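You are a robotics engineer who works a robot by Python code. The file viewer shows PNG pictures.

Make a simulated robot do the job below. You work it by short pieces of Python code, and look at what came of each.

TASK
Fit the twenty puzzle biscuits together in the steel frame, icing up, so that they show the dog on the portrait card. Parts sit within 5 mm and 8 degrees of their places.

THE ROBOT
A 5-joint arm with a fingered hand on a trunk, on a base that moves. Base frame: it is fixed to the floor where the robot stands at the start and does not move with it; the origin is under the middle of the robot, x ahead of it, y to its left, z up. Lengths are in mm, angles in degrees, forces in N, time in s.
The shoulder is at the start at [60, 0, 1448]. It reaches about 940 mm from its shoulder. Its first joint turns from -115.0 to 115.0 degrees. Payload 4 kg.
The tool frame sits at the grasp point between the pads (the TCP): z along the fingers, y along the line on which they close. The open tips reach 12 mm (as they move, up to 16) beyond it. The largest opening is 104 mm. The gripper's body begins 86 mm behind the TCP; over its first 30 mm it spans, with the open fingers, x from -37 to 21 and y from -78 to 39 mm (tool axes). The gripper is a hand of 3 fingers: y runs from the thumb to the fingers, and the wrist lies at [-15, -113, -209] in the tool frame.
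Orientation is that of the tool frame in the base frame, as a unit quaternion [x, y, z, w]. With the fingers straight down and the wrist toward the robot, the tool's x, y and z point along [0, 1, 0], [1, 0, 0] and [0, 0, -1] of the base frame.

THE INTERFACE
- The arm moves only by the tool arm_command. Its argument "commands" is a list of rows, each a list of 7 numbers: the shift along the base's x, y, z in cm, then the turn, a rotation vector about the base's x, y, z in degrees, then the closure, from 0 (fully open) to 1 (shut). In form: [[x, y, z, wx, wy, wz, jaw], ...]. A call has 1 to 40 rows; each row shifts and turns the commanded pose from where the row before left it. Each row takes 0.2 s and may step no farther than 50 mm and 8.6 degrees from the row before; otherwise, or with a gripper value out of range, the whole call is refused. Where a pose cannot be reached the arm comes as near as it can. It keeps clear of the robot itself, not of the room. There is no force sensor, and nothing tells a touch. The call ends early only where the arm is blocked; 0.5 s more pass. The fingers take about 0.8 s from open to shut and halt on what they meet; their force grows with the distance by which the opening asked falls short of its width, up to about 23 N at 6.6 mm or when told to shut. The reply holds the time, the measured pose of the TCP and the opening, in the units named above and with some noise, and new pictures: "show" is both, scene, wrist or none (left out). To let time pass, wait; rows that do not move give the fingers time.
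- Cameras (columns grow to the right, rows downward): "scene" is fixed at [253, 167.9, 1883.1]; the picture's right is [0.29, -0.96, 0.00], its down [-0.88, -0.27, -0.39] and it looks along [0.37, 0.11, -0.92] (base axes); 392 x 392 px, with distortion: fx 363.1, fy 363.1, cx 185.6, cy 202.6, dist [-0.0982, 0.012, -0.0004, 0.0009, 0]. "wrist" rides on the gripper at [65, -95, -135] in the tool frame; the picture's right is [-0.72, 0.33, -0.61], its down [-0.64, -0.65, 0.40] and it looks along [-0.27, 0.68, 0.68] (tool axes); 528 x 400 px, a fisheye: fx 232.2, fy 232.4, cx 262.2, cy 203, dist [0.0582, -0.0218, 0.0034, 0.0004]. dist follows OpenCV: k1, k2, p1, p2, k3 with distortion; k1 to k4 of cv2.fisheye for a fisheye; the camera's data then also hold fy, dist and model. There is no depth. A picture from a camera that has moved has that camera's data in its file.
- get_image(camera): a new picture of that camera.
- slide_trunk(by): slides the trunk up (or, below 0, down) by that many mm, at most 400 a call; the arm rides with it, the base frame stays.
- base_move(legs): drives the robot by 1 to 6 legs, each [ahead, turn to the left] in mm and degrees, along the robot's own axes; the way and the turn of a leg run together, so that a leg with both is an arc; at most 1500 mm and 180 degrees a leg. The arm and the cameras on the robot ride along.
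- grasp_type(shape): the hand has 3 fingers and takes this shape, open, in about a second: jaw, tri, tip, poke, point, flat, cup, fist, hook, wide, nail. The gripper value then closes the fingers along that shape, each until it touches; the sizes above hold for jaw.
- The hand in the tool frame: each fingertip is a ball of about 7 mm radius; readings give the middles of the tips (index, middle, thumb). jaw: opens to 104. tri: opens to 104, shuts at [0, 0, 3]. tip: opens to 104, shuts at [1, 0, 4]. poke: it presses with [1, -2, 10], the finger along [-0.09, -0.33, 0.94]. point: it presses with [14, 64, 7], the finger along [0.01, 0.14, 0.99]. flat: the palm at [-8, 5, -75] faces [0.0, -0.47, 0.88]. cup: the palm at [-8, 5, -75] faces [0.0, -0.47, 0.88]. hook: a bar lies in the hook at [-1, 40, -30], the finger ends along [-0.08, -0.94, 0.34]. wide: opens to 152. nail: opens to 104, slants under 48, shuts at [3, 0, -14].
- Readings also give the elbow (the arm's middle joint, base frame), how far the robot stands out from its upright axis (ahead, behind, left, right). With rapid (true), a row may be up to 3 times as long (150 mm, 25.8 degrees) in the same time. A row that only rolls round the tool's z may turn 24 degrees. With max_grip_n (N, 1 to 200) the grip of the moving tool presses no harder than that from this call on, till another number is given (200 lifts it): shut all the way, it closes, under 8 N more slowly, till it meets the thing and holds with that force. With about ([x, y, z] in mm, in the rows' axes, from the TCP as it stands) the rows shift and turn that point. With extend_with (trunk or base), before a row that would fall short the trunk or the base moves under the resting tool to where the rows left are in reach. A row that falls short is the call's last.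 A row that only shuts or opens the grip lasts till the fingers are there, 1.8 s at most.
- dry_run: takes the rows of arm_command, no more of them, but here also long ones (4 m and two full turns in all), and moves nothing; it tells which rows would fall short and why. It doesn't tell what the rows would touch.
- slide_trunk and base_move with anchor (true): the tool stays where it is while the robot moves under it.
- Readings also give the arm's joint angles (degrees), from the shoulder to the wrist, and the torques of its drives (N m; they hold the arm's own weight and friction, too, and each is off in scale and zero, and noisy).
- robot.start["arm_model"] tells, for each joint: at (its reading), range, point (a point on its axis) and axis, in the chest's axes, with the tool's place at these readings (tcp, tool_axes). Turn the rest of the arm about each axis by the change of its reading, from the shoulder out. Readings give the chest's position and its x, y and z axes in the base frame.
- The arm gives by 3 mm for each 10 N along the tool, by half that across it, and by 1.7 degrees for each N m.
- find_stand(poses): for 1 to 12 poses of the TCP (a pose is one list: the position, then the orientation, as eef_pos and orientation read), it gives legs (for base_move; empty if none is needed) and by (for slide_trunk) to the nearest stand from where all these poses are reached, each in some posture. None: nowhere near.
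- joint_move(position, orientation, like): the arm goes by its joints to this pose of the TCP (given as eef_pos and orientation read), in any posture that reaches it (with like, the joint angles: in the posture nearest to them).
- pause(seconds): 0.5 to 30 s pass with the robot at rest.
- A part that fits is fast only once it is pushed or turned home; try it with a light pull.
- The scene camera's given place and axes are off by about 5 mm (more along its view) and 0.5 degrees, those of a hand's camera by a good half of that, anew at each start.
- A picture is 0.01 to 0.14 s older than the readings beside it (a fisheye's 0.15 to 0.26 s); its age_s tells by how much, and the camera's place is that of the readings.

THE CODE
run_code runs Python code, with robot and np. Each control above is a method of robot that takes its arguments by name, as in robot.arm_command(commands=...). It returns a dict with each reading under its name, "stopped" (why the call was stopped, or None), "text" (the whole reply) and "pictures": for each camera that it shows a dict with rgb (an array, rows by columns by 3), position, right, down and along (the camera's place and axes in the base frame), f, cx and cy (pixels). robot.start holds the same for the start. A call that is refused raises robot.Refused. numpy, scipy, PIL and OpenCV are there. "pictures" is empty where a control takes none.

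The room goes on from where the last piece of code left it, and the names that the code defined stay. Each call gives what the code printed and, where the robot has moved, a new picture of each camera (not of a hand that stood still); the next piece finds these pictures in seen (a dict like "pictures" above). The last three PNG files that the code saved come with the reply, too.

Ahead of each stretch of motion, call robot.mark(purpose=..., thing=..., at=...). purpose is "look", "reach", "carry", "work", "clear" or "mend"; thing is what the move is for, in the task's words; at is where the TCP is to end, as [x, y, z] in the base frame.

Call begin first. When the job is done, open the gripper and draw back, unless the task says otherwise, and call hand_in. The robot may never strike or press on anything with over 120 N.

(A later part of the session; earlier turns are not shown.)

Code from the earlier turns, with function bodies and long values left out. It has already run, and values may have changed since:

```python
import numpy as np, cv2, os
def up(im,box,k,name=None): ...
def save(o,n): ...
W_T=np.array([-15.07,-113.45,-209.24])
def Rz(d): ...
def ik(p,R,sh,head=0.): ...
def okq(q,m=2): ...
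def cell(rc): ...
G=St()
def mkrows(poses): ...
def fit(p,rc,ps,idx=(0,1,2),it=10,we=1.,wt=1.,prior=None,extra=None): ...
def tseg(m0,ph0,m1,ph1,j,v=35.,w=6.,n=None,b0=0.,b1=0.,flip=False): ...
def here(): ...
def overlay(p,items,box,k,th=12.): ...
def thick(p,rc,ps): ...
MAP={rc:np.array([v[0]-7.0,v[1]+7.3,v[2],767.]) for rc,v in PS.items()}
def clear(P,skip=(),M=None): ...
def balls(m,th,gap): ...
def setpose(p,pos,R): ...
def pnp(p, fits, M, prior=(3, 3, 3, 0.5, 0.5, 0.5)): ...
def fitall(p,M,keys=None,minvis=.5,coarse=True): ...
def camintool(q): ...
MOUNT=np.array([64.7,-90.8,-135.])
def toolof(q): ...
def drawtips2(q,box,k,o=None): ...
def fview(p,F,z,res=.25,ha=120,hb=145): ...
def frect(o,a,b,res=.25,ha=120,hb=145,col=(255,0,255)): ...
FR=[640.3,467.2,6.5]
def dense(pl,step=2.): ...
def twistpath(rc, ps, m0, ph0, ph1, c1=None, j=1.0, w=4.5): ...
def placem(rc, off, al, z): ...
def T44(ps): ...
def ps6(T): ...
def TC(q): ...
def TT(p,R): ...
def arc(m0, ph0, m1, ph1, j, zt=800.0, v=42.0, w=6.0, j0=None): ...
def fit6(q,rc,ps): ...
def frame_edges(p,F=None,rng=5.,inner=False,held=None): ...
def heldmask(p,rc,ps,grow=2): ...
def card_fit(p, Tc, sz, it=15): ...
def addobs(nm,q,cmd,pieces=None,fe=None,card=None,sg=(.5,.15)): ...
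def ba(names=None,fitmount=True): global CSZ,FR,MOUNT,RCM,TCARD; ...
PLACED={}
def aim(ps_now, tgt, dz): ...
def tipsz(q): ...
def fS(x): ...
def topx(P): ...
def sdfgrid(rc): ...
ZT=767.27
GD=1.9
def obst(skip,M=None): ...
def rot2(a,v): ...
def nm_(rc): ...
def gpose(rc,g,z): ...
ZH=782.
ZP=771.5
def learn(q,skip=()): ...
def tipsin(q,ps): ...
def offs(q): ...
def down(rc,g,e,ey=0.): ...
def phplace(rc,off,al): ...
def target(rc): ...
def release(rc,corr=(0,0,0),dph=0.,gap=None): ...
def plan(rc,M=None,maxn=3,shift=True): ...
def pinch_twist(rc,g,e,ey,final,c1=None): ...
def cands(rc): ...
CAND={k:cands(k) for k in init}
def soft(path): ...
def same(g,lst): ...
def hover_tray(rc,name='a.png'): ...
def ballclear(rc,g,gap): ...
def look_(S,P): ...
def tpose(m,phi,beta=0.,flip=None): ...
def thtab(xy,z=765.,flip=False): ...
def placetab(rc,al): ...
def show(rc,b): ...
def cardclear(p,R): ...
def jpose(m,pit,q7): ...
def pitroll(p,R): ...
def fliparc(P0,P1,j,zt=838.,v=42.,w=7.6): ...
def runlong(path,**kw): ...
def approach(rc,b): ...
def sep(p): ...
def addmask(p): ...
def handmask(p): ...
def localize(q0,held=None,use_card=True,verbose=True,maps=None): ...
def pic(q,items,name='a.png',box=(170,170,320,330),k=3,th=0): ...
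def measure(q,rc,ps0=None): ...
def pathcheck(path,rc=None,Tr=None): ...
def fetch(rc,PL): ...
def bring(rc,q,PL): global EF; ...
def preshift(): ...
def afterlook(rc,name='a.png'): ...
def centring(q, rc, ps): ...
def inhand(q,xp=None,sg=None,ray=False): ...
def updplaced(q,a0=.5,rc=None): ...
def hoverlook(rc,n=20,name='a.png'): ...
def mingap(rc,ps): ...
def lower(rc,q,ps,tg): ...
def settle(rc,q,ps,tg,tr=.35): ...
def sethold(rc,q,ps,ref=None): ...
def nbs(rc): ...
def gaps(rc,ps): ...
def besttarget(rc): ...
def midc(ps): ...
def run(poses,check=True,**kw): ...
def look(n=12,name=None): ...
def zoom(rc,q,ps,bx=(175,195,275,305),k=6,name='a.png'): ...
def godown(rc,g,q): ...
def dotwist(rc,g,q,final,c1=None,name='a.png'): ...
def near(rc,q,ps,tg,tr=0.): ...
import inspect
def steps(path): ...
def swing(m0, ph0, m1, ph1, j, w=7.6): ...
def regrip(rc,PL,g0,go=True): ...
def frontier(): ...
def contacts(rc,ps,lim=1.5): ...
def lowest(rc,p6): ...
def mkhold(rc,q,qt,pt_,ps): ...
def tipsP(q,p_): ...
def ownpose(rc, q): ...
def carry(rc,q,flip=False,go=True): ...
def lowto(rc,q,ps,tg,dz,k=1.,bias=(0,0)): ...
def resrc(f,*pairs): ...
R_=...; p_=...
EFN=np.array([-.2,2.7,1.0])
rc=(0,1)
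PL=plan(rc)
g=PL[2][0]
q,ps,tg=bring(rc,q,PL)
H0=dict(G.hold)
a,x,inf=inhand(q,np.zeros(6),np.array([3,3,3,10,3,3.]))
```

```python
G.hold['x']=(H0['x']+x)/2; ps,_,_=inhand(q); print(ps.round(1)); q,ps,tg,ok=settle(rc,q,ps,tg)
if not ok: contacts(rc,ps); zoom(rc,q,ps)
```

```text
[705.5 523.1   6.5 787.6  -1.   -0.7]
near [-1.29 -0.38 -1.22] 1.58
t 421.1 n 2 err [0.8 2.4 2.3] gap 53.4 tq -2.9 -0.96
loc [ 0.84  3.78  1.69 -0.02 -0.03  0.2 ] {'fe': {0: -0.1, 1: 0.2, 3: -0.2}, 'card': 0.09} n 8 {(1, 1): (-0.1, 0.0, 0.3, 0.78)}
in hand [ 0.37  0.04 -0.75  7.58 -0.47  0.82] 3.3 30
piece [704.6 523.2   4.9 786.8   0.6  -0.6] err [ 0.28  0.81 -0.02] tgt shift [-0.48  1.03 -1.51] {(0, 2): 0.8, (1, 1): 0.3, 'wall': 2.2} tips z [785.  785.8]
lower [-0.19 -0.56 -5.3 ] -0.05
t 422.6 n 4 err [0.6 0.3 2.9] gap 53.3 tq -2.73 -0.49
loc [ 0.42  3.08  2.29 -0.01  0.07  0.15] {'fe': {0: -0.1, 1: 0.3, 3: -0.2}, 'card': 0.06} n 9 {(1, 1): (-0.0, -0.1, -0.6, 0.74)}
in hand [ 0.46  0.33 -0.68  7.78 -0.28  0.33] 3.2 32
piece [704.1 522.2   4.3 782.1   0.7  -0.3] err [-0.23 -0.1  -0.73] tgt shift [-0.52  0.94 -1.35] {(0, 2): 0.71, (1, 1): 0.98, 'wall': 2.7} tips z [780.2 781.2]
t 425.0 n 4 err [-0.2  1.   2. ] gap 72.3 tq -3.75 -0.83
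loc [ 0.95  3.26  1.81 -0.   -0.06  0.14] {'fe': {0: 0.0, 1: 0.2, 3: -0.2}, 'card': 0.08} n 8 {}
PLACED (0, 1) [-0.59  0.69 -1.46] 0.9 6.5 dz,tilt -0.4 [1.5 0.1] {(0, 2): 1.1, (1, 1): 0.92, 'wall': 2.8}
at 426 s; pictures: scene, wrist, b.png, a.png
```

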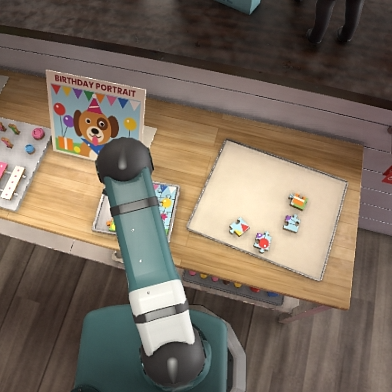

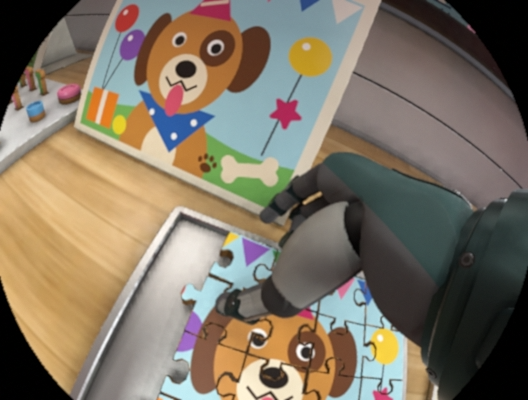

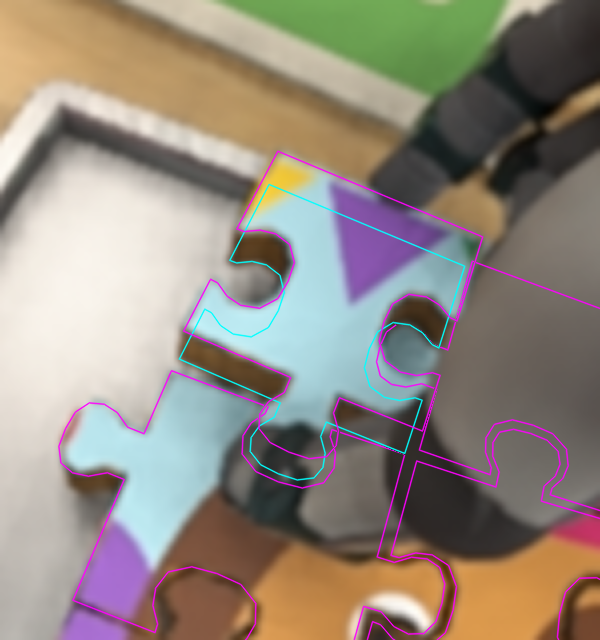

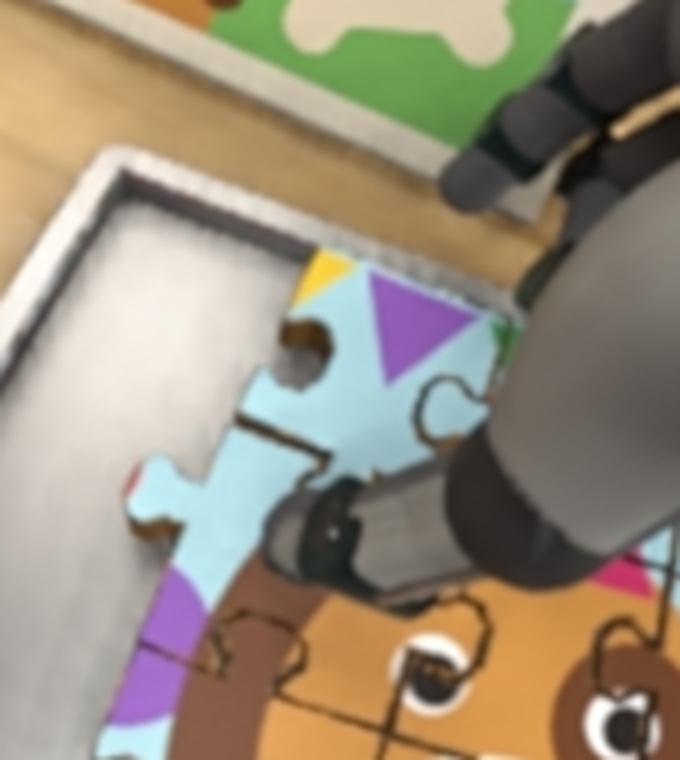

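```python
rc=(3,0); PL=plan(rc); show(rc,PL); q,g=fetch(rc,PL)
PL=plan(rc); show(rc,PL)
```

```text
(3, 0) cost 276 shift [0. 0.] phP 33  [(278, 'dev', 8, 'd', 10, 'mg', 7.5, 'nh', 0, 'ph', -16, 'tw', -64, 'cl', 18.1), (2, 'dev', 7, 'd', -5, 'mg', 4.5, 'nh', 1, 'ph', -37, 'tw', -84, 'cl', 18.4)]
t 429.6 n 19 err [1.1 1.2 1.9] gap 59.5 tq -4.96 -0.82
loc [ 2.54 -1.56  1.08  0.04 -0.01  0.13] {} n 1 {}
(3, 0) moved [-0.2  0.5  0.2] 0.83 8.3 0.34 tex-edge [0.6 0.2 0.5] {}
ball clearance [90.1 19. ]
t 430.9 n 4 err [0.1 2.5 2.2] gap 59.5 tq -5.22 -0.83
loc [ 1.93 -0.49  0.57  0.05 -0.03  0.05] {} n 1 {}
tips [[16.7, -34.6, -2.9], [7.2, 37.1, -1.4]] plan [ 16.3 -30. ] [ 7.9 30.1]
twist -15.5 -> 39.8 rows 16 clear (17.6, (2, 0)) (24.9, (2, 0))
t 432.9 n 2 err [1.9 1.  1.4] gap 42.3 tq -5.01 -0.72
t 436.5 n 17 err [0.1 0.9 1.9] gap 41.2 tq -4.27 -1.0
loc [ 2.15 -1.61  0.83  0.05 -0.03  0.12] {} n 1 {}
(3, 0) moved [ 0.8 -1.8  4. ] 0.6 8.8 0.37 tex-edge [ 0.4  0.1 -0.1] {}
tips [[15.1, -27.2, -1.9], [9.8, 29.3, -1.5]] 6dof [ 0.4 -0.3 -0.3 -0.3  0.2  1.9]
(3, 0) cost 234 shift [0. 0.] phP 33  [(358, 'dev', 7, 'd', -3, 'mg', 5.0, 'nh', 1, 'ph', -38, 'tw', -84, 'cl', 18.6), (2, 'dev', 7, 'd', -5, 'mg', 4.5, 'nh', 1, 'ph', 33, 'tw', 0, 'cl', 33.7)]
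at 437 s; pictures: scene, wrist, a.png
```

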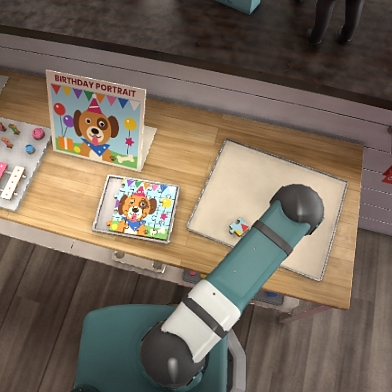

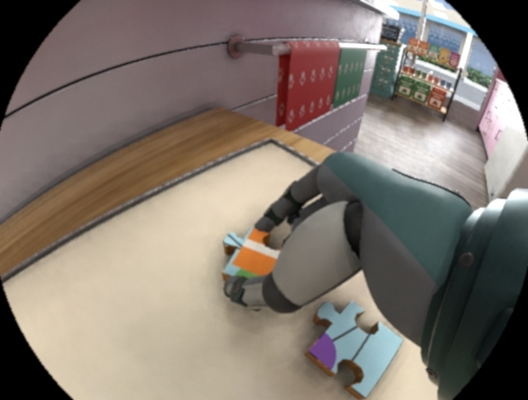

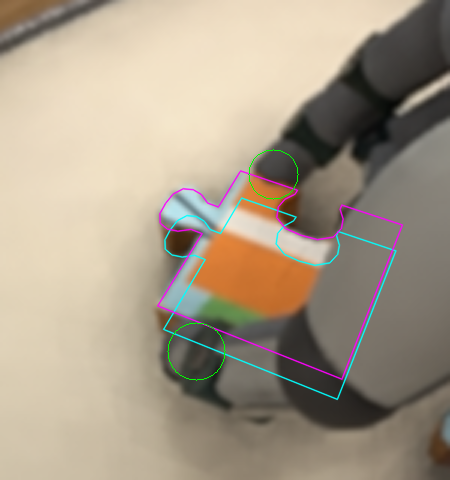

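```python
h=here(); print(h, thtab(MAP[rc][:2])[2].all())
M2=dict(MAP); M2[rc]=MAP[rc]+[0,0,-3.5,0]; show(rc,plan(rc,M2))
e,ey=offs(q); psc=MAP[rc]-np.r_[e[:2],ey,0]
path,psE,cp,cb=twistpath(rc,psc,h[0],h[2],44.5,psc[:2],w=3); print(len(path),psE-psc,cp,cb,steps(path).round(1).T)
print(robot.dry_run(commands=mkrows(path))['text'][:200])
```

```text
(array([827.40032953, -48.96719435, 764.80206367]), np.float64(-66.34813985354688), np.float64(39.788663887383464), np.float64(-0.0)) True
(3, 0) cost 164 shift [0. 0.] phP 33  [(2, 'dev', 7, 'd', -5, 'mg', 4.5, 'nh', 1, 'ph', -39, 'tw', -85, 'cl', 20.0)]
2 [ 0.          0.         -2.68005036  0.        ] (22.8, (2, 0)) (99, None) [[0.3 0.3]
 [2.7 2.7]]
every row is in reach
fingertips at the last pose, as now bent (base frame): [[838.0, -73.0, 766.0], [783.0, -61.0, 801.0], [817.0, -20.0, 767.0]]
at 437 s; pictures: scene, wrist
```

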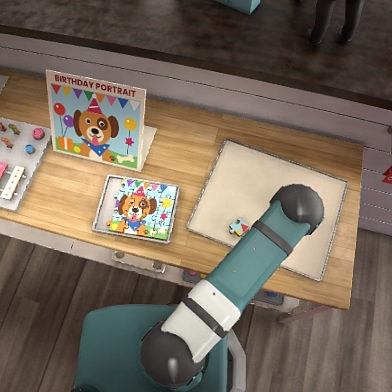

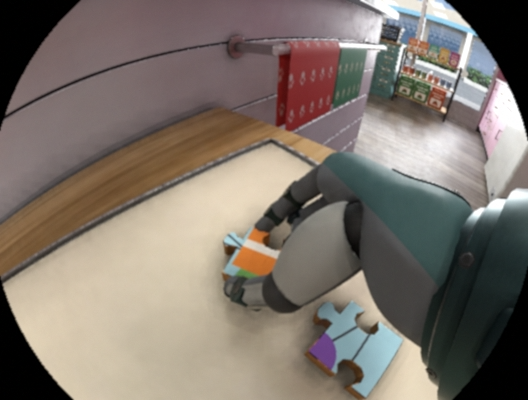

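```python
PMAX=44.; PL=plan(rc); show(rc,PL); assert len(PL[2])==1
m_,ph_,_=gpose(rc,PL[2][0],ZT-GD); p_,R_=tpose(m_,ph_); print(ph_,'camera',(p_+R_@MOUNT).round(),'wrist',(p_+R_@W_T).round())
q,g1=regrip(rc,PL,g,go=False); PL=plan(rc); show(rc,PL); print(here(),gpose(rc,PL[2][0],ZH))
```

```text
(3, 0) cost 234 shift [0. 0.] phP 33  [(358, 'dev', 7, 'd', -3, 'mg', 5.0, 'nh', 1, 'ph', -38, 'tw', -84, 'cl', 18.6), (2, 'dev', 7, 'd', -5, 'mg', 4.5, 'nh', 1, 'ph', 33, 'tw', 0, 'cl', 33.7)]
Traceback (most recent call last):
  File "code150", line 1, in <module>
    PMAX=44.; PL=plan(rc); show(rc,PL); assert len(PL[2])==1
                                               ^^^^^^^^^^^^^
AssertionError
at 437 s; pictures: none, as the robot has not moved
```

```python
print(MAP[rc]); phs,ths,okk=thtab(MAP[rc][:2]); print(ths.round(1))
for g_ in [c for c in CAND[rc] if c['al'] in (358,0,2,4) and c['nh']==1 and c['mg']>=4.5]:
    m_,ph_,_=gpose(rc,g_,ZT-GD); print(g_['al'],round(g_['d'],1),g_['mg'],round(ph_,1),round(phplace(rc,(g_['I']+g_['T'])/2,g_['al'])[1],1))
```

```text
[817.64018278 -54.53400357  19.70738632 767.27      ]
[ 21.6  19.1  16.4  13.3   9.9   6.    1.7  -3.   -8.  -13.4 -19.  -24.7 -30.4 -35.9 -41.2 -46.1 -50.7 -54.8 -58.5 -61.8 -64.8 -67.3 -69.6]
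0 -7.2 5.0 -40.9 34.5
0 -6.2 6.0 -40.8 34.7
0 -5.2 5.5 -40.7 34.8
0 -4.2 4.5 -40.6 34.9
2 -9.1 4.5 -44.5 31.7
2 -8.1 5.5 -44.4 31.8
2 -7.1 6.5 -44.3 31.9
2 -6.1 5.5 -44.2 32.1
2 -5.1 4.5 -44.0 32.2
4 -10.1 4.5 -48.5 29.2
4 -9.1 5.5 -48.4 29.3
4 -8.1 6.0 -48.2 29.4
4 -7.1 5.0 -48.1 29.5
358 -6.3 5.0 -37.8 37.5
358 -5.3 6.0 -37.7 37.7
358 -4.3 6.0 -37.6 37.8
358 -3.3 5.0 -37.5 38.0
at 437 s; pictures: none, as the robot has not moved
```

```python
gs=[c for c in CAND[rc] if c['al']==2 and c['nh']==1 and abs(c['d']+6.1)<.3][0]
gs=dict(gs,tw=-85.,ph0=-44,ca=20,y0=MAP[rc][2]); PL=(150,MAP[rc][:2].copy(),[gs],32.,False)
m_,ph_,_=gpose(rc,gs,ZT-GD); p_,R_=tpose(m_,ph_); print(ph_,'camera',(p_+R_@MOUNT).round(),'wrist',(p_+R_@W_T).round(),ballclear(rc,gs,70))
assert (p_+R_@MOUNT)[2]>812
q,g1=regrip(rc,PL,g,go=False); print(here(),gpose(rc,gs,ZH))
```

```text
-44.16405825527834 camera [688.  42. 820.] wrist [669.  28. 929.] [91.1 27.7]
opening clearance [85.5 53.9]
t 442.5 n 22 err [0.8 1.  2.6] gap 69.7 tq -4.63 -0.91
loc [ 2.28 -1.41  1.69  0.04  0.03  0.02] {} n 1 {}
(3, 0) moved [ 0.3  1.  -0.1] 1.0 7.0 0.44 tex-edge [ 0.4 -0.5  0.6] {}
(array([824.71243167, -55.6215289 , 782.        ]), np.float64(21.786128579738214), np.float64(-44.164058255278334), np.float64(-0.0)) (array([825.66265458, -55.86087974, 782.        ]), -43.83646642671195, np.float64(59.25))
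at 443 s; pictures: scene, wrist, a.png
```

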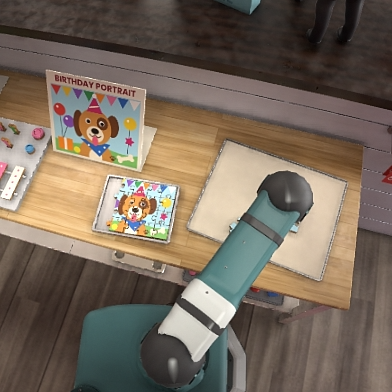

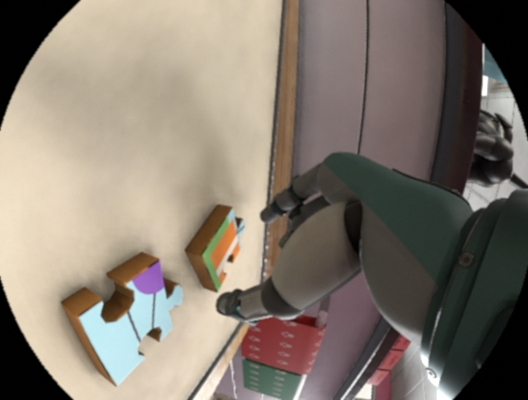

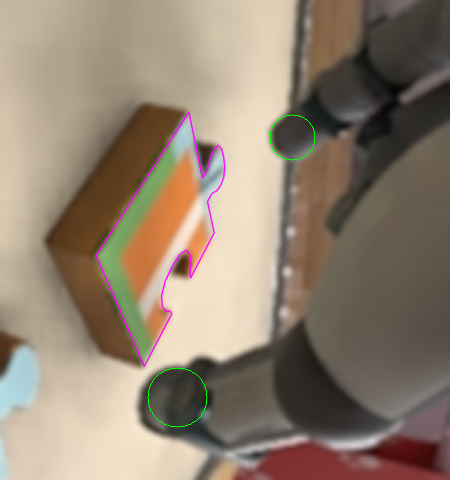

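```python
g=gs; q=godown(rc,g,q); q=dotwist(rc,g,q,True,PL[1]); EF=EFN; carry(rc,q,PL[4],go=False)
```

```text
ball clearance [90.7 27.2]
t 444.1 n 4 err [0.5 0.2 1.6] gap 69.7 tq -4.45 -0.99
loc [ 1.23 -0.65  0.62  0.03 -0.01  0.02] {} n 1 {}
tips [[48.4, -2.9, -2.3], [-35.4, -5.4, -1.0]] plan [43.1 -3.5] [-30.1  -6.1]
twist -43.7 -> 41.5 rows 22 clear (19.4, (2, 0)) (28.0, (2, 0))
t 446.1 n 2 err [-1.1  2.4  1.9] gap 57.8 tq -3.79 -0.88
Traceback (most recent call last):
  File "code153", line 1, in <module>
    g=gs; q=godown(rc,g,q); q=dotwist(rc,g,q,True,PL[1]); EF=EFN; carry(rc,q,PL[4],go=False)
                              ~~~~~~~^^^^^^^^^^^^^^^^^^^
  File "code78", line 15, in dotwist
    robot.mark(purpose='work',thing='turn '+nm_(rc),at=tw[-1][0].round().tolist()); r=run(soft(tw))
                                                                                      ~~~^^^^^^^^^^
  File "code75", line 4, in run
    G.moved=True; return _run(poses,check,**kw)
                         ~~~~^^^^^^^^^^^^^^^^^^
  File "code67", line 12, in run
    r=robot.arm_command(commands=rows,**kw); upd(r); G.p,G.R,G.jaw=poses[-1]; e=G.mp-G.p
Refused: row 11 steps farther than a row can; nothing moved
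at 446 s; pictures: scene, wrist, a.png
```

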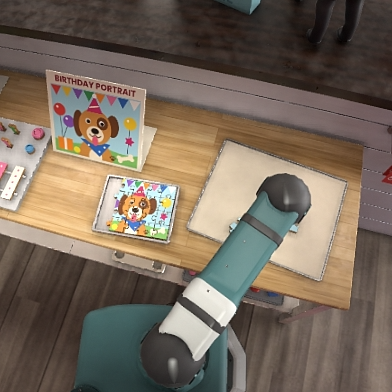

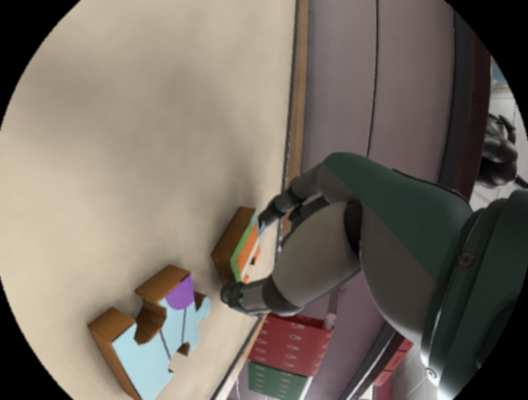

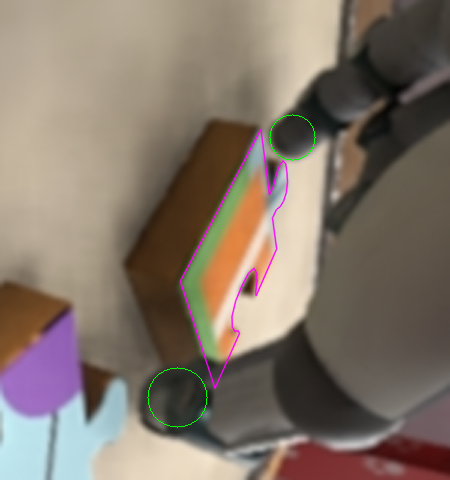

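```python
resrc(twistpath,("L=[at(t) for t in ease(n)]","tt=np.linspace(0,1,31); Rs=[tpose(*at(t)[:2])[1] for t in tt]; aa=np.r_[0,np.cumsum([np.degrees(Rot.from_matrix(b@c.T).magnitude()) for c,b in zip(Rs,Rs[1:])])]+1e-6*tt; n=int(np.ceil(aa[-1]/6.8)); wts=np.r_[.4,.75,np.ones(max(n-1,0)),.6]; L=[at(t) for t in np.interp(np.cumsum(wts)/wts.sum()*aa[-1],aa,tt)]"))
e,ey=offs(q); e=e-np.r_[Rz(MAP[rc][2]+g['al'])[:2,0]*.9,0]; pre,tw,psE=pinch_twist(rc,g,e,ey,True,PL[1]); print(np.linalg.norm(pre[-1][0]-G.p),steps(soft(tw)).round(1).T)
robot.mark(purpose='work',thing='turn '+nm_(rc),at=tw[-1][0].round().tolist()); r=run(soft(tw))
V=look(16); q=localize(V,(rc,psE)); MAP[rc]=measure(q,rc,psE); learn(q); print('tips',tipsin(q,MAP[rc]).round(1).tolist()); pic(q,[(rc,MAP[rc])],'a.png',th=12)
EF=EFN; carry(rc,q,PL[4],go=False)
```

```text
twist -43.7 -> 41.5 rows 21 clear (19.3, (2, 0)) (28.0, (2, 0))
0.0 [[0.3 0.6 0.8 0.8 0.9 0.9 0.9 0.9 0.9 0.9 1.  1.  1.  1.  1.  0.9 0.9 0.9 0.9 0.8 0.4 0.1]
 [2.5 4.8 6.4 6.3 6.4 6.3 6.4 6.3 6.4 6.4 6.4 6.4 6.3 6.4 6.4 6.3 6.4 6.3 6.3 6.4 3.2 0.6]]
t 451.0 n 22 err [0.4 0.5 2.1] gap 51.0 tq -3.92 -0.97
loc [ 2.79 -1.94  0.85  0.05 -0.05 -0.09] {} n 1 {}
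(3, 0) moved [ 3.9 -3.3  1.8] 0.92 8.2 0.35 tex-edge [-0.3 -0.3  0.8] {}
tips [[37.4, -5.4, -2.8], [-28.3, -5.9, -2.1]]
own [-0.4  0.2  1.2  0.8  1.9 -1. ] {'tex': 7.0, 'edge': 19} low -0.4 tips [[37.7, -6.0, -2.5], [-28.0, -5.1, -3.4]]
centring 3.0 refined [-0.3  -0.08  0.49  1.19  0.67  0.82] 7.0
held [821.2 -57.6 -68.3 767.9   1.1  -0.9] False expected [556.3 550.2   6.  787.    1.6   0.8] spring 6.0 done 0.0 phi 36.1
rows 21 card 162 lowest [766. 782. 790. 795.] 774.1
at 451 s; pictures: scene, wrist, a.png
```

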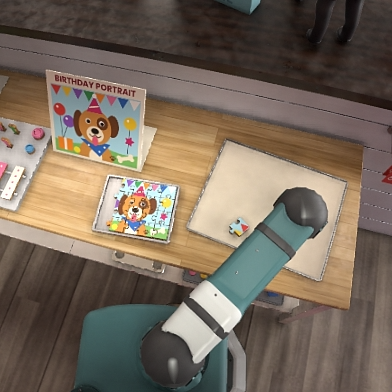

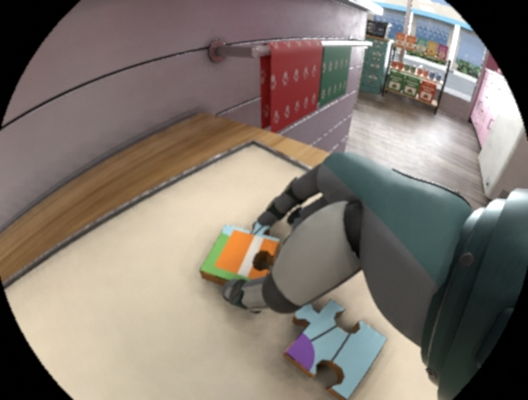

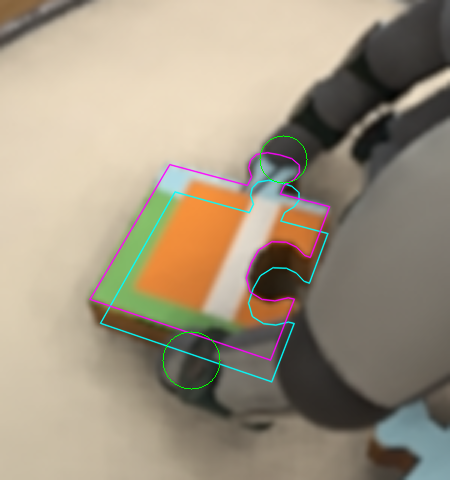

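```python
bx=(195,195,300,310); a,inf=ownpose(rc,q)
save(np.hstack([up(q['avg'],bx,5),drawtips2(q,bx,5,overlay(q,[(rc,a)],bx,5,12))]),'a.png'); print(q['rd']['fingertips'],q['rd']['finger_gap'] if 'finger_gap' in q['rd'] else None)
print({k:v for k,v in G.r.items() if k not in('pictures','text')})
```

```text
[[-0.3, 33.8, 4.1], [-9.1, -3.4, -54.8], [-0.1, -31.9, 3.3]] 51.0
{'stopped': None, 'time': 451.5, 'eef_pos': [812.7, -61.9, 768.8], 'orientation': [0.919, 0.171, 0.348, -0.064], 'finger_gap': 51.0, 'shape': 'tip', 'fingertips': [[-0.3, 33.8, 4.1], [-9.1, -3.4, -54.8], [-0.1, -31.9, 3.3]], 'joint angles': [41.1, 73.7, 0.0, 95.7, 0.0, -42.6, 55.7], 'joint torques': [0.39, -18.74, -0.73, -3.7, -0.01, -0.85, 0.03], 'elbow': [541.4, 38.9, 1258.5], 'trunk travel left (down, up)': [-711.0, 279.0], 'robot x, y, heading': [183.4, 178.4, 13.7], 'stands out': [572.0, 286.0, 326.0, 437.0], 'chest position': [186.7, 179.1, 1198.0], 'chest axes': [[0.9722, 0.2344, 0.0], [-0.2344, 0.9722, 0.0], [0.0, 0.0, 1.0]]}
at 451 s; pictures: a.png
```

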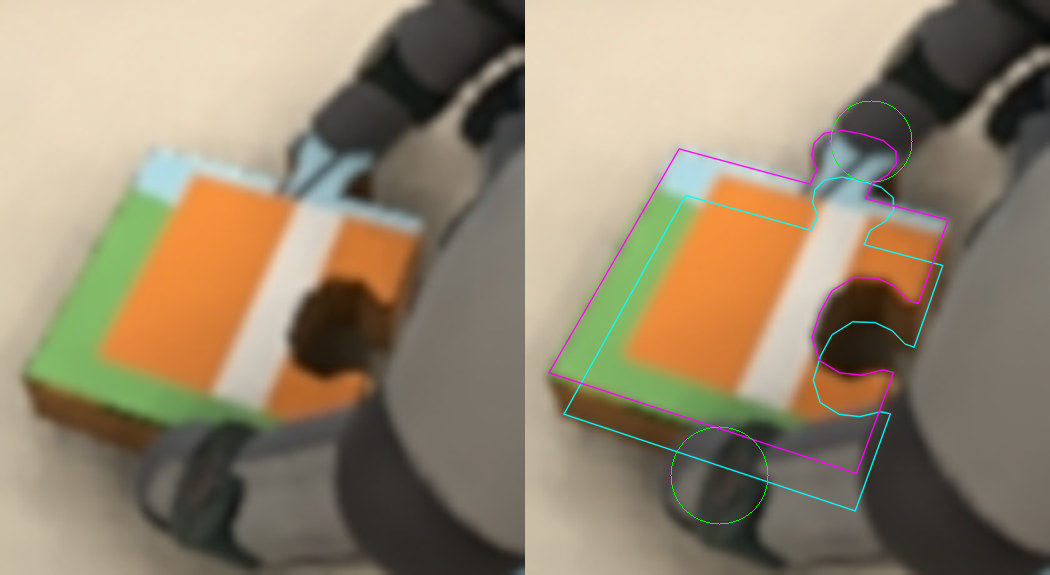

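```python
def loose(q):
    H0=dict(G.hold); a,x,inf=inhand(q,np.zeros(6),np.array([3,3,3,10,3,3.])); print('loose',a.round(1),x.round(2),inf,tipsP(q,a).round(1).tolist(),q['rd']['fingertips'][::2]); G.hold=H0; return x
q,ps,tg=bring(rc,q,PL); contacts(rc,ps); x=loose(q)
```

```text
own [-0.4  0.2  1.2  0.8  1.9 -1. ] {'tex': 7.0, 'edge': 19} low -0.4 tips [[37.7, -6.0, -2.5], [-28.0, -5.1, -3.4]]
centring 3.0 refined [-0.3  -0.08  0.49  1.19  0.67  0.82] 7.0
held [821.2 -57.6 -68.3 767.9   1.1  -0.9] False expected [556.3 550.2   6.  787.    1.6   0.8] spring 6.0 done 0.0 phi 36.1
rows 21 card 162 lowest [766. 782. 790. 795.] 774.1
t 455.9 n 21 err [-0.   1.8  1.4] gap 51.1 tq -0.95 -0.98
loc [ 0.69  3.06 -0.68  0.01  0.03  0.14] {'fe': {0: -0.2, 1: 0.0, 2: 0.2}, 'card': 0.13} n 1 {}
in hand [-0.1   0.27  0.03  3.34 -0.12 -0.3 ] 3.7 32
piece [556.8 553.6   5.8 786.1  -1.    0.5] err [ 0.82  0.2  -0.2 ] tgt shift [-0.54  0.04 -0.4 ] {(3, 1): 0.49, 'wall': 2.4} tips z [782.8 784.3]
(3, 1) [(-8.0, -19.0, 3.0, 0.5), (-8.0, -18.0, 3.0, 0.6), (-8.0, -14.0, 2.9, 0.7), (-5.0, -10.0, 2.8, 1.3)]
loose [556.8 553.6   5.8 786.2  -1.1   0.5] [-0.16  0.24  0.13  3.26 -0.07 -0.31] {'tex': 3.7, 'edge': 12} [[37.9, -5.8, -3.1], [-27.4, -5.7, -2.3]] [[-0.3, 33.8, 4.1], [0.4, -31.5, 2.8]]
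at 456 s; pictures: scene, wrist, a.png
```

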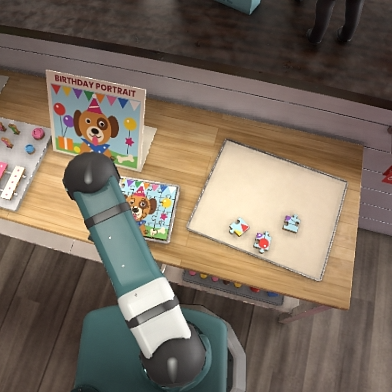

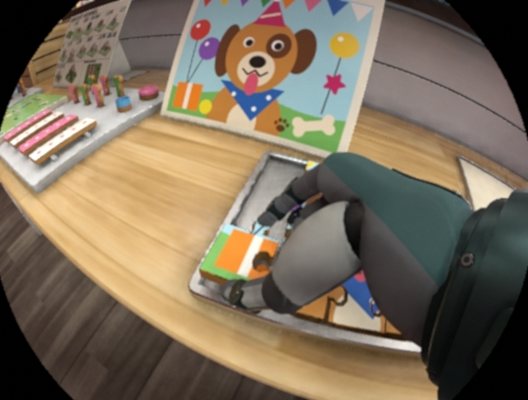

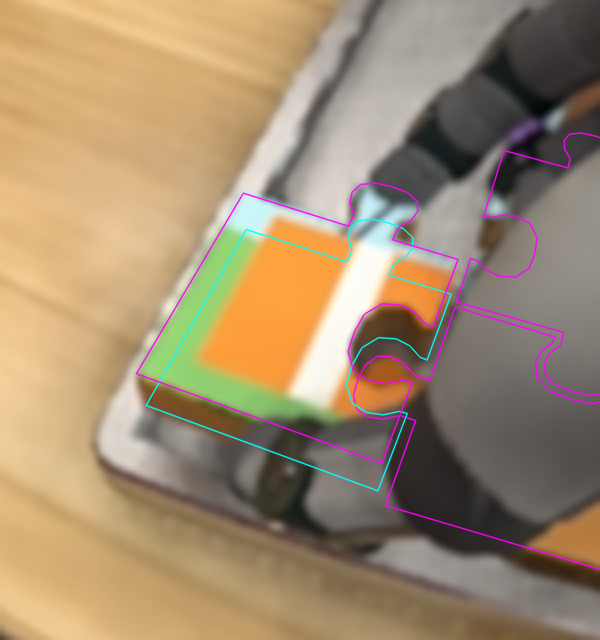

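```python
x0=G.hold['x'].copy(); r=lower(rc,q,ps,tg); q,ps,tg=hoverlook(rc,name='b.png'); print((G.hold['x']-x0).round(2)); contacts(rc,ps)
dx=G.hold['x']-x0; er=np.r_[midc(ps)[:2],ps[2]]-tg
if abs(dx[3])<2.2 and abs(dx[4])<1.5 and ps[3]<ZP+9.5 and abs(er[:2]).max()<1.5:
    t=G.r['fingertips']; c_=np.array([.7,.2])-er[:2]; c_=c_*(np.linalg.norm(c_)>.7)*.8; q=release(rc,(c_[0],c_[1],0),0,gap=59.3+10)
```

```text
lower [-0.56 -0.11 -7.59] -0.15
t 457.4 n 4 err [-0.1  1.4  1.7] gap 51.1 tq -1.18 -1.05
loc [ 0.29  3.13  0.73  0.12  0.14 -0.04] {'fe': {0: 0.0, 1: -0.2, 2: 0.2}, 'card': 0.14} n 1 {}
in hand [-0.12  0.27  0.03  3.24 -0.16 -0.35] 3.7 11
piece [555.8 553.6   5.7 779.9  -1.1   0.5] err [-0.15  0.16 -0.3 ] tgt shift [-0.54  0.04 -0.4 ] {(3, 1): 1.3, 'wall': 1.9} tips z [776.6 778.2]
[-0.01  0.    0.01 -0.09 -0.04 -0.05]
(3, 1) [(-8.0, -20.0, -3.1, 1.3), (6.0, -20.0, -3.3, 1.4)]
t 460.1 n 6 err [0.9 1.  1.7] gap 70.3 tq -1.11 -0.9
loc [ 1.    3.61  0.24  0.12  0.1  -0.02] {'fe': {0: -0.1, 1: -0.2, 2: 0.2}, 'card': 0.14} n 1 {}
PLACED (3, 0) [ 0.86 -0.19  0.62] 0.91 8.1 dz,tilt -1.7 [0.5 0.1] {(3, 1): -0.38, 'wall': 2.9}
at 461 s; pictures: scene, wrist, b.png, a.png
```

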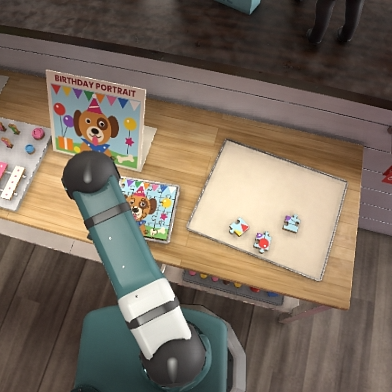

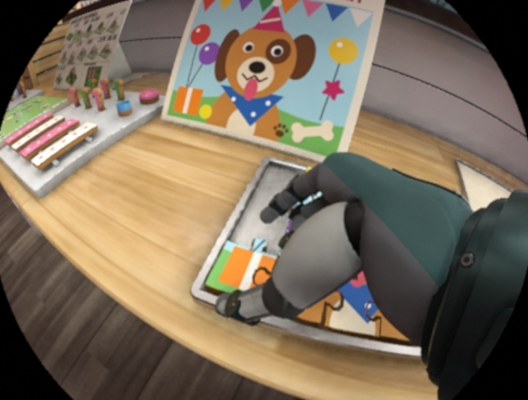

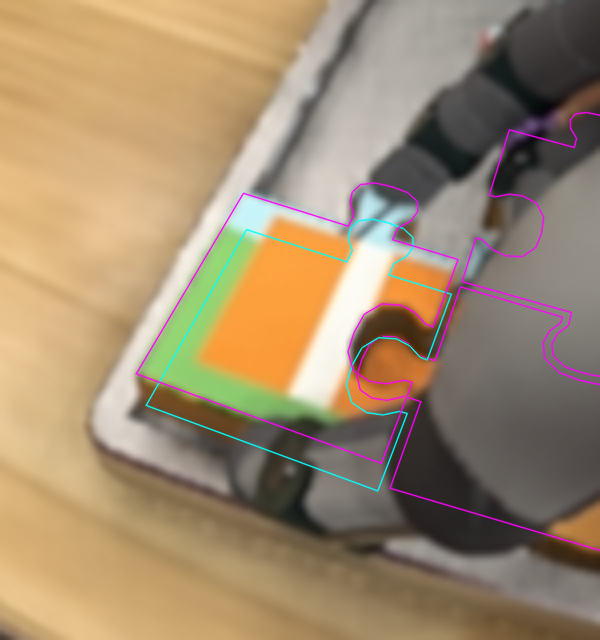

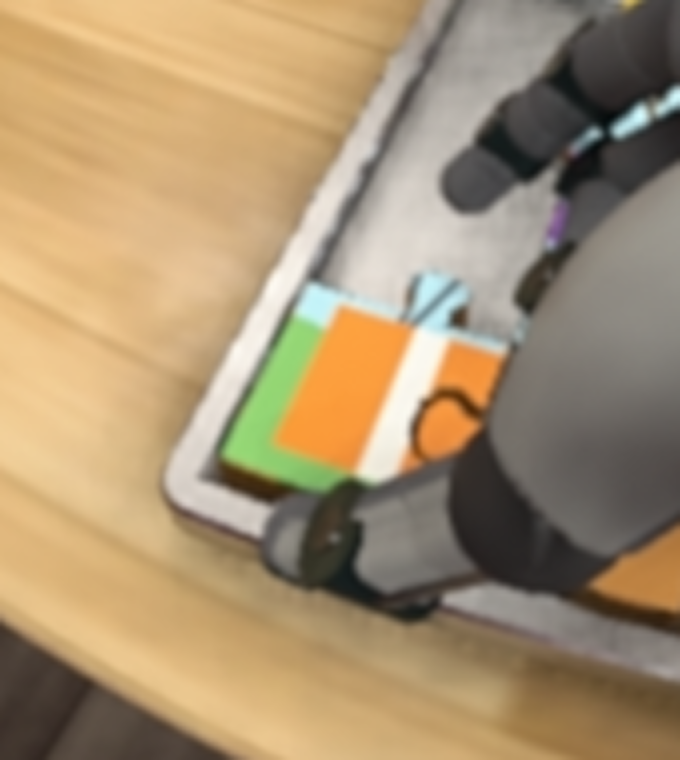

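```python
PMAX=42.
for k in sorted(MAP):
    if k not in PLACED: print(MAP[k].round(1)); show(k,plan(k)); show(k,plan4(k))
for k in [(2,0),(1,0),(0,0)]:
    print(k)
    seen_=set()
    for g_ in sorted(CAND[k],key=lambda c:-c['mg']):
        key=(g_['al'],np.sign(g_['d']) if abs(g_['d'])>6 else 0)
        if g_['mg']<4 or g_['dev']>12 or key in seen_ or not (g_['al']<=14 or g_['al']>=354): continue
        seen_.add(key); print('  ',g_['al'],round(g_['d'],1),g_['mg'],int(g_['dev']),g_['nh'],g_['I'].round(1),g_['T'].round(1),round(phplace(k,(g_['I']+g_['T'])/2,g_['al'])[1],1))
```

```text
[ 671.3  118.9 -122.6  767.3]
(0, 0) cost 220 shift [0. 0.] phP 22  [(88, 'dev', 2, 'd', -17, 'mg', 5.0, 'nh', 0, 'ph', 17, 'tw', 68, 'cl', 26.2), (4, 'dev', 4, 'd', -1, 'mg', 5.5, 'nh', 0, 'ph', 33, 'tw', 20, 'cl', 35.5)]
(0, 0) cost 222 shift [0. 0.] phP 26  [(84, 'dev', 7, 'd', 3, 'mg', 5.5, 'nh', 1, 'ph', 20, 'tw', 72, 'cl', 25.2), (0, 'dev', 0, 'd', -2, 'mg', 4.5, 'nh', 0, 'ph', 33, 'tw', 15, 'cl', 34.5)]
[642.8  35.4 178.5 767.3]
(1, 0) cost 365 shift [0. 0.] phP 26  [(180, 'dev', 0, 'd', -20, 'mg', 2.0, 'nh', 0, 'ph', -16, 'tw', 24, 'cl', 11.5), (90, 'dev', 0, 'd', 5, 'mg', 4.5, 'nh', 0, 'ph', 41, 'tw', 90, 'cl', 29.1), (2, 'dev', 9, 'd', 2, 'mg', 4.5, 'nh', 2, 'ph', 37, 'tw', 16, 'cl', 21.1)]
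(1, 0) cost 365 shift [0. 0.] phP 26  [(180, 'dev', 0, 'd', -20, 'mg', 2.0, 'nh', 0, 'ph', -16, 'tw', 24, 'cl', 11.5), (90, 'dev', 0, 'd', 5, 'mg', 4.5, 'nh', 0, 'ph', 41, 'tw', 90, 'cl', 29.1), (2, 'dev', 9, 'd', 2, 'mg', 4.5, 'nh', 2, 'ph', 37, 'tw', 16, 'cl', 21.1)]
[729.2 -43.8  86.8 767.3]
(2, 0) cost 273 shift [0. 0.] phP 27  [(278, 'dev', 8, 'd', 13, 'mg', 7.0, 'nh', 0, 'ph', -25, 'tw', -76, 'cl', 50.7), (4, 'dev', 4, 'd', -10, 'mg', 4.0, 'nh', 0, 'ph', -37, 'tw', -80, 'cl', 76.8)]
(2, 0) cost 275 shift [0. 0.] phP 32  [(276, 'dev', 6, 'd', 13, 'mg', 5.5, 'nh', 0, 'ph', -23, 'tw', -74, 'cl', 50.0), (0, 'dev', 0, 'd', -13, 'mg', 4.5, 'nh', 0, 'ph', -34, 'tw', -81, 'cl', 79.0)]
(2, 0)
   4 -12.7 7.0 4 0 [ 30.  -12.9] [-30.1 -17.1] 25.4
   4 17.3 7.0 4 0 [30.1 17.1] [-30.   12.9] 28.4
   0 -14.6 6.5 0 0 [ 30. -17.] [-30. -17.] 29.7
   0 19.4 6.5 0 0 [30. 17.] [-30.  17.] 33.6
   2 -13.7 6.5 2 0 [ 30. -15.] [-29.9 -17.1] 27.5
   2 18.3 6.5 2 0 [29.9 17.1] [-30.  15.] 30.9
   6 -11.7 6.5 6 0 [ 30.1 -10.9] [-30.1 -17.2] 23.5
   6 16.3 6.5 6 0 [30.1 17.2] [-30.1  10.9] 26.1
   8 -10.7 6.5 8 0 [30.  -8.9] [-30.1 -17.4] 21.6
   8 15.3 6.5 8 0 [30.1 17.4] [-30.    8.9] 23.9
   10 -9.7 6.0 10 0 [29.9 -6.9] [-29.9 -17.5] 19.8
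   10 14.3 6.0 10 0 [29.9 17.5] [-29.9   6.9] 21.9
   358 -14.6 5.5 2 0 [ 30.1 -18.1] [-30.1 -16. ] 32.1
   358 19.4 5.5 2 0 [30.1 16. ] [-30.1  18.1] 36.4
   356 -14.6 4.5 4 0 [ 30.  -19.1] [-30.1 -14.9] 34.8
   356 19.4 4.5 4 0 [30.1 14.9] [-30.   19.1] 39.5
(1, 0)
   0 -19.1 7.0 0 0 [ 30. -17.] [-30. -17.] 26.5
   0 2.9 6.0 9 2 [43.2  5. ] [-43.2   5. ] 28.7
   2 -19.1 6.0 2 0 [ 30.1 -16. ] [-30.1 -18.1] 24.4
   358 -19.1 6.0 2 0 [ 30.1 -18.1] [-30.1 -16. ] 28.7
   2 2.9 5.0 9 2 [43.3  6.5] [-43.1   3.5] 26.4
   4 -19.1 5.0 4 0 [ 30.1 -14.9] [-30.  -19.1] 22.4
   356 -19.0 5.0 4 0 [ 30.  -19.1] [-30.1 -14.9] 31.1
   358 2.9 5.0 9 2 [43.1  3.5] [-43.3   6.5] 31.1
(0, 0)
   0 -9.4 11.5 0 0 [ 30. -12.] [-30. -12.] 24.4
   2 -8.4 11.5 2 0 [ 30.1 -10. ] [-30.1 -12.1] 22.5
   4 -7.3 11.5 4 0 [30.1 -7.9] [-30.  -12.1] 20.7
   6 -6.3 11.5 6 0 [30.  -5.9] [-30.1 -12.2] 18.9
   8 -5.3 11.5 8 0 [30.1 -3.9] [-30.1 -12.3] 17.2
   10 -4.2 11.5 10 0 [30.  -1.8] [-30.1 -12.4] 15.6
   6 -5.3 10.5 6 0 [29.9 -4.9] [-30.  -11.2] 19.0
   8 -6.3 10.5 8 0 [30.  -4.9] [-29.9 -13.3] 17.2
   358 -10.5 10.0 2 0 [ 30.  -14.1] [-29.9 -12. ] 26.4
   4 -5.3 9.5 4 0 [30.  -5.9] [-30.1 -10.1] 20.8
   10 -6.2 9.5 10 0 [30.1 -3.8] [-30.  -14.4] 15.5
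   356 -10.5 9.0 4 0 [ 30.  -15.1] [-30.1 -10.9] 28.7
   2 -5.4 8.5 2 0 [30. -7.] [-30.   -9.1] 22.7
   354 -9.6 8.0 6 0 [ 30.1 -15.2] [-30.1  -8.9] 31.2
   0 -5.4 7.5 0 0 [30. -8.] [-30.  -8.] 24.8
   356 17.5 7.0 4 0 [30.  12.9] [-30.1  17.1] 31.5
   0 19.6 6.5 0 0 [30. 17.] [-30.  17.] 27.0
   354 16.4 6.5 6 0 [30.1 10.9] [-30.1  17.2] 34.0
   358 18.5 6.5 2 0 [30. 15.] [-29.9  17.1] 29.2
   358 -5.5 6.0 2 0 [30.  -9.1] [-30.  -7.] 26.9
   2 19.6 5.5 2 0 [30.1 18.1] [-30.1  16. ] 24.9
   356 -5.5 5.0 4 0 [ 30.1 -10.1] [-30.   -5.9] 29.2
   4 19.7 4.5 4 0 [30.  19.1] [-30.1  14.9] 22.8
   354 -5.6 4.0 6 0 [ 30.  -11.2] [-29.9  -4.9] 31.6
at 461 s; pictures: none, as the robot has not moved
```

```python
for k in [(1,0),(2,0)]:
    pp,tp,okp=thtab(cell(k),780.,True); print(k,[(int(a),round(b-FR[2],1),bool(c)) for a,b,c in zip(pp,tp,okp) if a>=24])
    for ph in (30,36,40,44):
        p_,R_=tpose([*cell(k),780],ph,flip=True); print('  ',ph,np.round(ik(p_,R_,G.sh,G.head),1),round(cardclear(p_,R_)))
k=(1,0); seen_=set()
for g_ in sorted(CAND[k],key=lambda c:-c['mg']):
    key=(g_['al'],np.sign(g_['d']) if abs(g_['d'])>6 else 0)
    if g_['mg']<2 or key in seen_ or not (178<=g_['al']<=200): continue
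    seen_.add(key); print('  ',g_['al'],round(g_['d'],1),g_['mg'],int(g_['dev']),g_['nh'],g_['I'].round(1),g_['T'].round(1),round(phplace(k,(g_['I']+g_['T'])/2,g_['al'])[1],1),round(gpose(k,g_,765)[1],1),ballclear(k,g_,np.linalg.norm(g_['I']-g_['T'])-3))
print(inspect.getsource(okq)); print([(a['range']) for a in robot.start['arm_model']['joints']] if 'joints' in robot.start['arm_model'] else robot.start['arm_model'].keys())
```

```text
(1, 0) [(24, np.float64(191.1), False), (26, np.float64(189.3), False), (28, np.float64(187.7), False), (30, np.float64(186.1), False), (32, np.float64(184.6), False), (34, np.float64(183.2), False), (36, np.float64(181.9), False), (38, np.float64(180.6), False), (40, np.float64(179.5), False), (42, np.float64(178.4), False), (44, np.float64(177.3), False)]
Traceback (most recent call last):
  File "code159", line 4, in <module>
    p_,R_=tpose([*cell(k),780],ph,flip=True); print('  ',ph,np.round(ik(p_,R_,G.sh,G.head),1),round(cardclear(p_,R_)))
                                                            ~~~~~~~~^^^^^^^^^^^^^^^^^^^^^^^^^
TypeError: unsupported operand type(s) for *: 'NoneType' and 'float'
at 461 s; pictures: none, as the robot has not moved
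```

```python
k=(1,0)
for ph in (30,36):
    p_,R_=tpose([*cell(k),780],ph,flip=True); W=p_+R_@W_T; print(ph,(W-G.sh).round(),np.linalg.norm(W-G.sh).round(),round(cardclear(p_,R_)))
p_,R_=tpose([*cell((1,2)),780],26,flip=True); W=p_+R_@W_T; print('did',(W-G.sh).round(),np.linalg.norm(W-G.sh).round(),np.round(ik(p_,R_,G.sh,G.head),1))
```

```text
30 [ 494.  513. -243.] 752.0 69
36 [ 501.  524. -257.] 769.0 55
did [ 519.  396. -235.] 694.0 [ -23.8   97.1    0.    24.8    0.   102.2 -141. ]
at 461 s; pictures: none, as the robot has not moved
```

```python
rc=(2,0); PL=plan(rc); PL[2][0]['tw']-=2; show(rc,PL); q,g=fetch(rc,PL)
PL=plan(rc); show(rc,PL)
```

```text
(2, 0) cost 273 shift [0. 0.] phP 27  [(278, 'dev', 8, 'd', 13, 'mg', 7.0, 'nh', 0, 'ph', -25, 'tw', -78, 'cl', 50.7), (4, 'dev', 4, 'd', -10, 'mg', 4.0, 'nh', 0, 'ph', -37, 'tw', -80, 'cl', 76.8)]
t 464.8 n 19 err [0.8 4.1 1.1] gap 56.6 tq -3.5 -0.7
loc [ 1.46  0.79  0.83  0.08 -0.05 -0.07] {} n 2 {}
(2, 0) moved [ 0.4  0.1 -0.6] 0.82 7.3 0.36 tex-edge [ 0.1 -0.5  0.5] {}
ball clearance [102.6  54. ]
t 466.2 n 4 err [-0.6  1.   1.1] gap 56.6 tq -3.31 -0.85
loc [ 1.3  -0.6   0.93  0.06 -0.01  0.08] {} n 2 {}
tips [[15.5, -34.4, -1.9], [5.7, 36.3, -1.5]] plan [ 16.3 -30. ] [ 7.9 30.1]
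twist -23.4 -> 44.0 rows 18 clear (99, None) (99, None)
t 468.2 n 2 err [0.4 0.6 1.1] gap 43.7 tq -2.99 -0.8
t 472.3 n 19 err [0.5 0.9 1.8] gap 42.3 tq -2.19 -1.06
loc [ 1.3  -0.7   0.7   0.05 -0.05 -0.08] {} n 0 {}
(2, 0) moved [1.4 0.1 4.6] 0.65 9.0 0.25 tex-edge [-0.1  0.3 -4.2] {}
tips [[13.1, -27.5, -2.4], [9.4, 28.0, -2.6]] 6dof [-0.2  0.2 -0.5  0.1 -1.  -1.4]
(2, 0) cost 162 shift [0. 0.] phP 29  [(2, 'dev', 2, 'd', -12, 'mg', 4.5, 'nh', 0, 'ph', -40, 'tw', -83, 'cl', 79.7)]
at 473 s; pictures: scene, wrist, a.png
```

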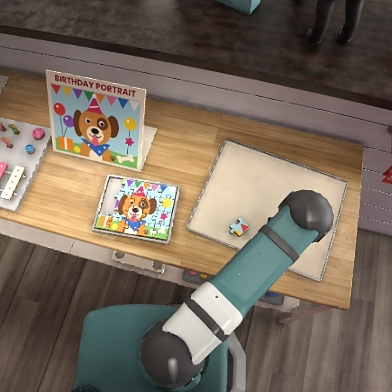

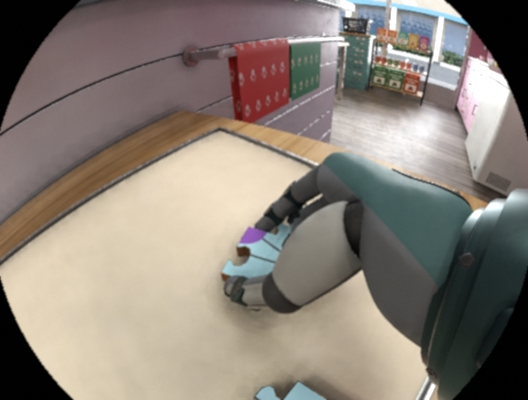

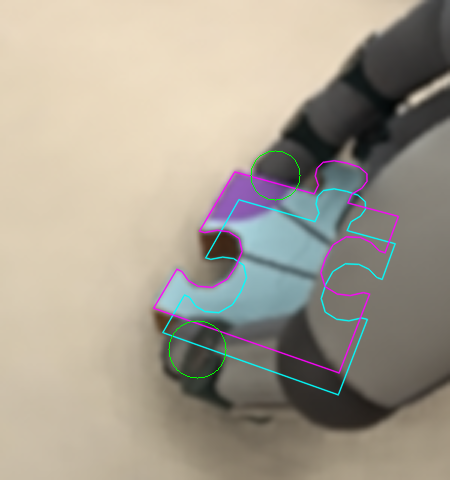

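```python
q,g1=regrip(rc,PL,g,go=False); PL=plan(rc); show(rc,PL); print(here(),gpose(rc,PL[2][0],ZH),PL[2][0])
```

```text
opening clearance [111.2  60.5]
t 478.3 n 22 err [0.9 1.5 3. ] gap 55.5 tq -2.91 -0.78
loc [ 1.9  -1.76  0.98  0.06 -0.03 -0.01] {} n 1 {}
(2, 0) moved [ 0.3 -0.8  0.1] 1.0 5.6 0.34 tex-edge [-0.  -0.1  0.6] {}
(2, 0) cost 163 shift [0. 0.] phP 29  [(2, 'dev', 2, 'd', -12, 'mg', 4.5, 'nh', 0, 'ph', -40, 'tw', -83, 'cl', 81.1)]
(array([733.4414254 , -56.08293523, 782.        ]), np.float64(16.78318789948652), np.float64(-41.55290850162421), np.float64(-0.0)) (array([734.43558256, -58.1142886 , 782.        ]), -41.81811794540706, np.float64(45.99999999999999)) {'al': 2, 'dev': np.float64(2.00000273455868), 'd': np.float64(-11.661675186055461), 'mg': np.float64(4.5), 'I': array([ 29.97062235, -12.96193643]), 'T': array([-29.99282727, -15.05590623]), 'nh': 0, 'y0': np.float64(14.797006212528702), 'tw': -83.12779992320345, 'ph0': -40, 'ca': 81.1}
at 479 s; pictures: scene, wrist, a.png
```

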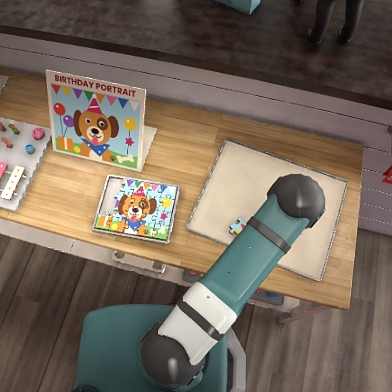

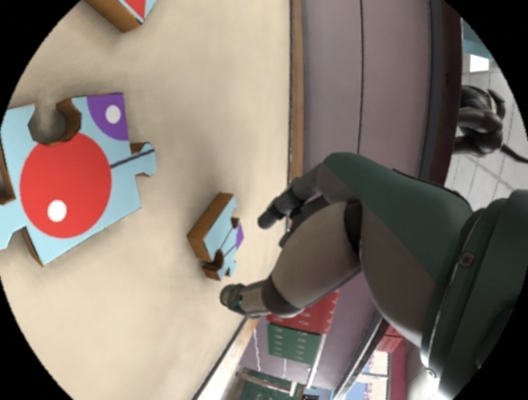

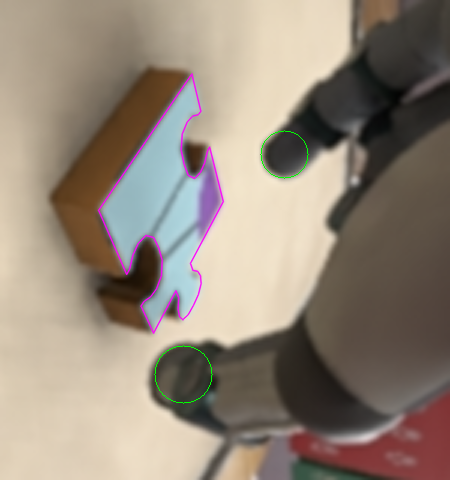

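```python
g=dict(PL[2][0]); g['I']=g['I']+[0,-.6]; g['T']=g['T']+[0,-.6]; g['d']-=.6
q=godown(rc,g,q); q=dotwist(rc,g,q,True,PL[1]); EF=EFN; carry(rc,q,PL[4],go=False)
```

```text
ball clearance [115.9  87.8]
t 479.8 n 4 err [-0.5  1.2  2.1] gap 55.5 tq -2.81 -0.81
loc [ 1.94 -2.17  1.1   0.09 -0.02 -0.04] {} n 1 {}
tips [[35.8, -14.8, -1.7], [-35.5, -17.1, -1.5]] plan [ 30.  -13.6] [-30.  -15.7]
twist -41.7 -> 35.6 rows 20 clear (99, None) (99, None)
t 481.8 n 2 err [0.6 1.6 2. ] gap 44.4 tq -2.35 -0.87
t 486.5 n 21 err [0.  1.1 2.1] gap 42.8 tq -1.8 -0.72
loc [ 1.3  -0.7   0.7   0.05 -0.05 -0.08] {} n 0 {}
(2, 0) moved [-0.6  2.4  2.6] 0.95 6.9 0.29 tex-edge [-0.1  0.6  0.7] {}
tips [[27.3, -14.9, -3.4], [-30.5, -13.9, -2.6]] 6dof [ 0.3 -0.3  0.1 -0.6 -0.7 -1.1]
own [-0.2  0.3 -0.5  0.4 -1.3 -0.8] {'tex': 5.7, 'edge': 68} low -0.3 tips [[27.7, -14.6, -4.5], [-30.1, -14.1, -2.2]]
centring -0.22 refined [-0.31 -0.03  0.23  0.43 -0.44 -0.29] 5.7
held [730.1 -42.  -68.4 767.6  -0.3  -0.6] False expected [604.3 556.1   6.1 787.   -0.3  -0.5] spring 4.4 done 0.0 phi 30.4
rows 20 card 124 lowest [766. 782. 791. 796.] 774.7
at 487 s; pictures: scene, wrist, a.png
```

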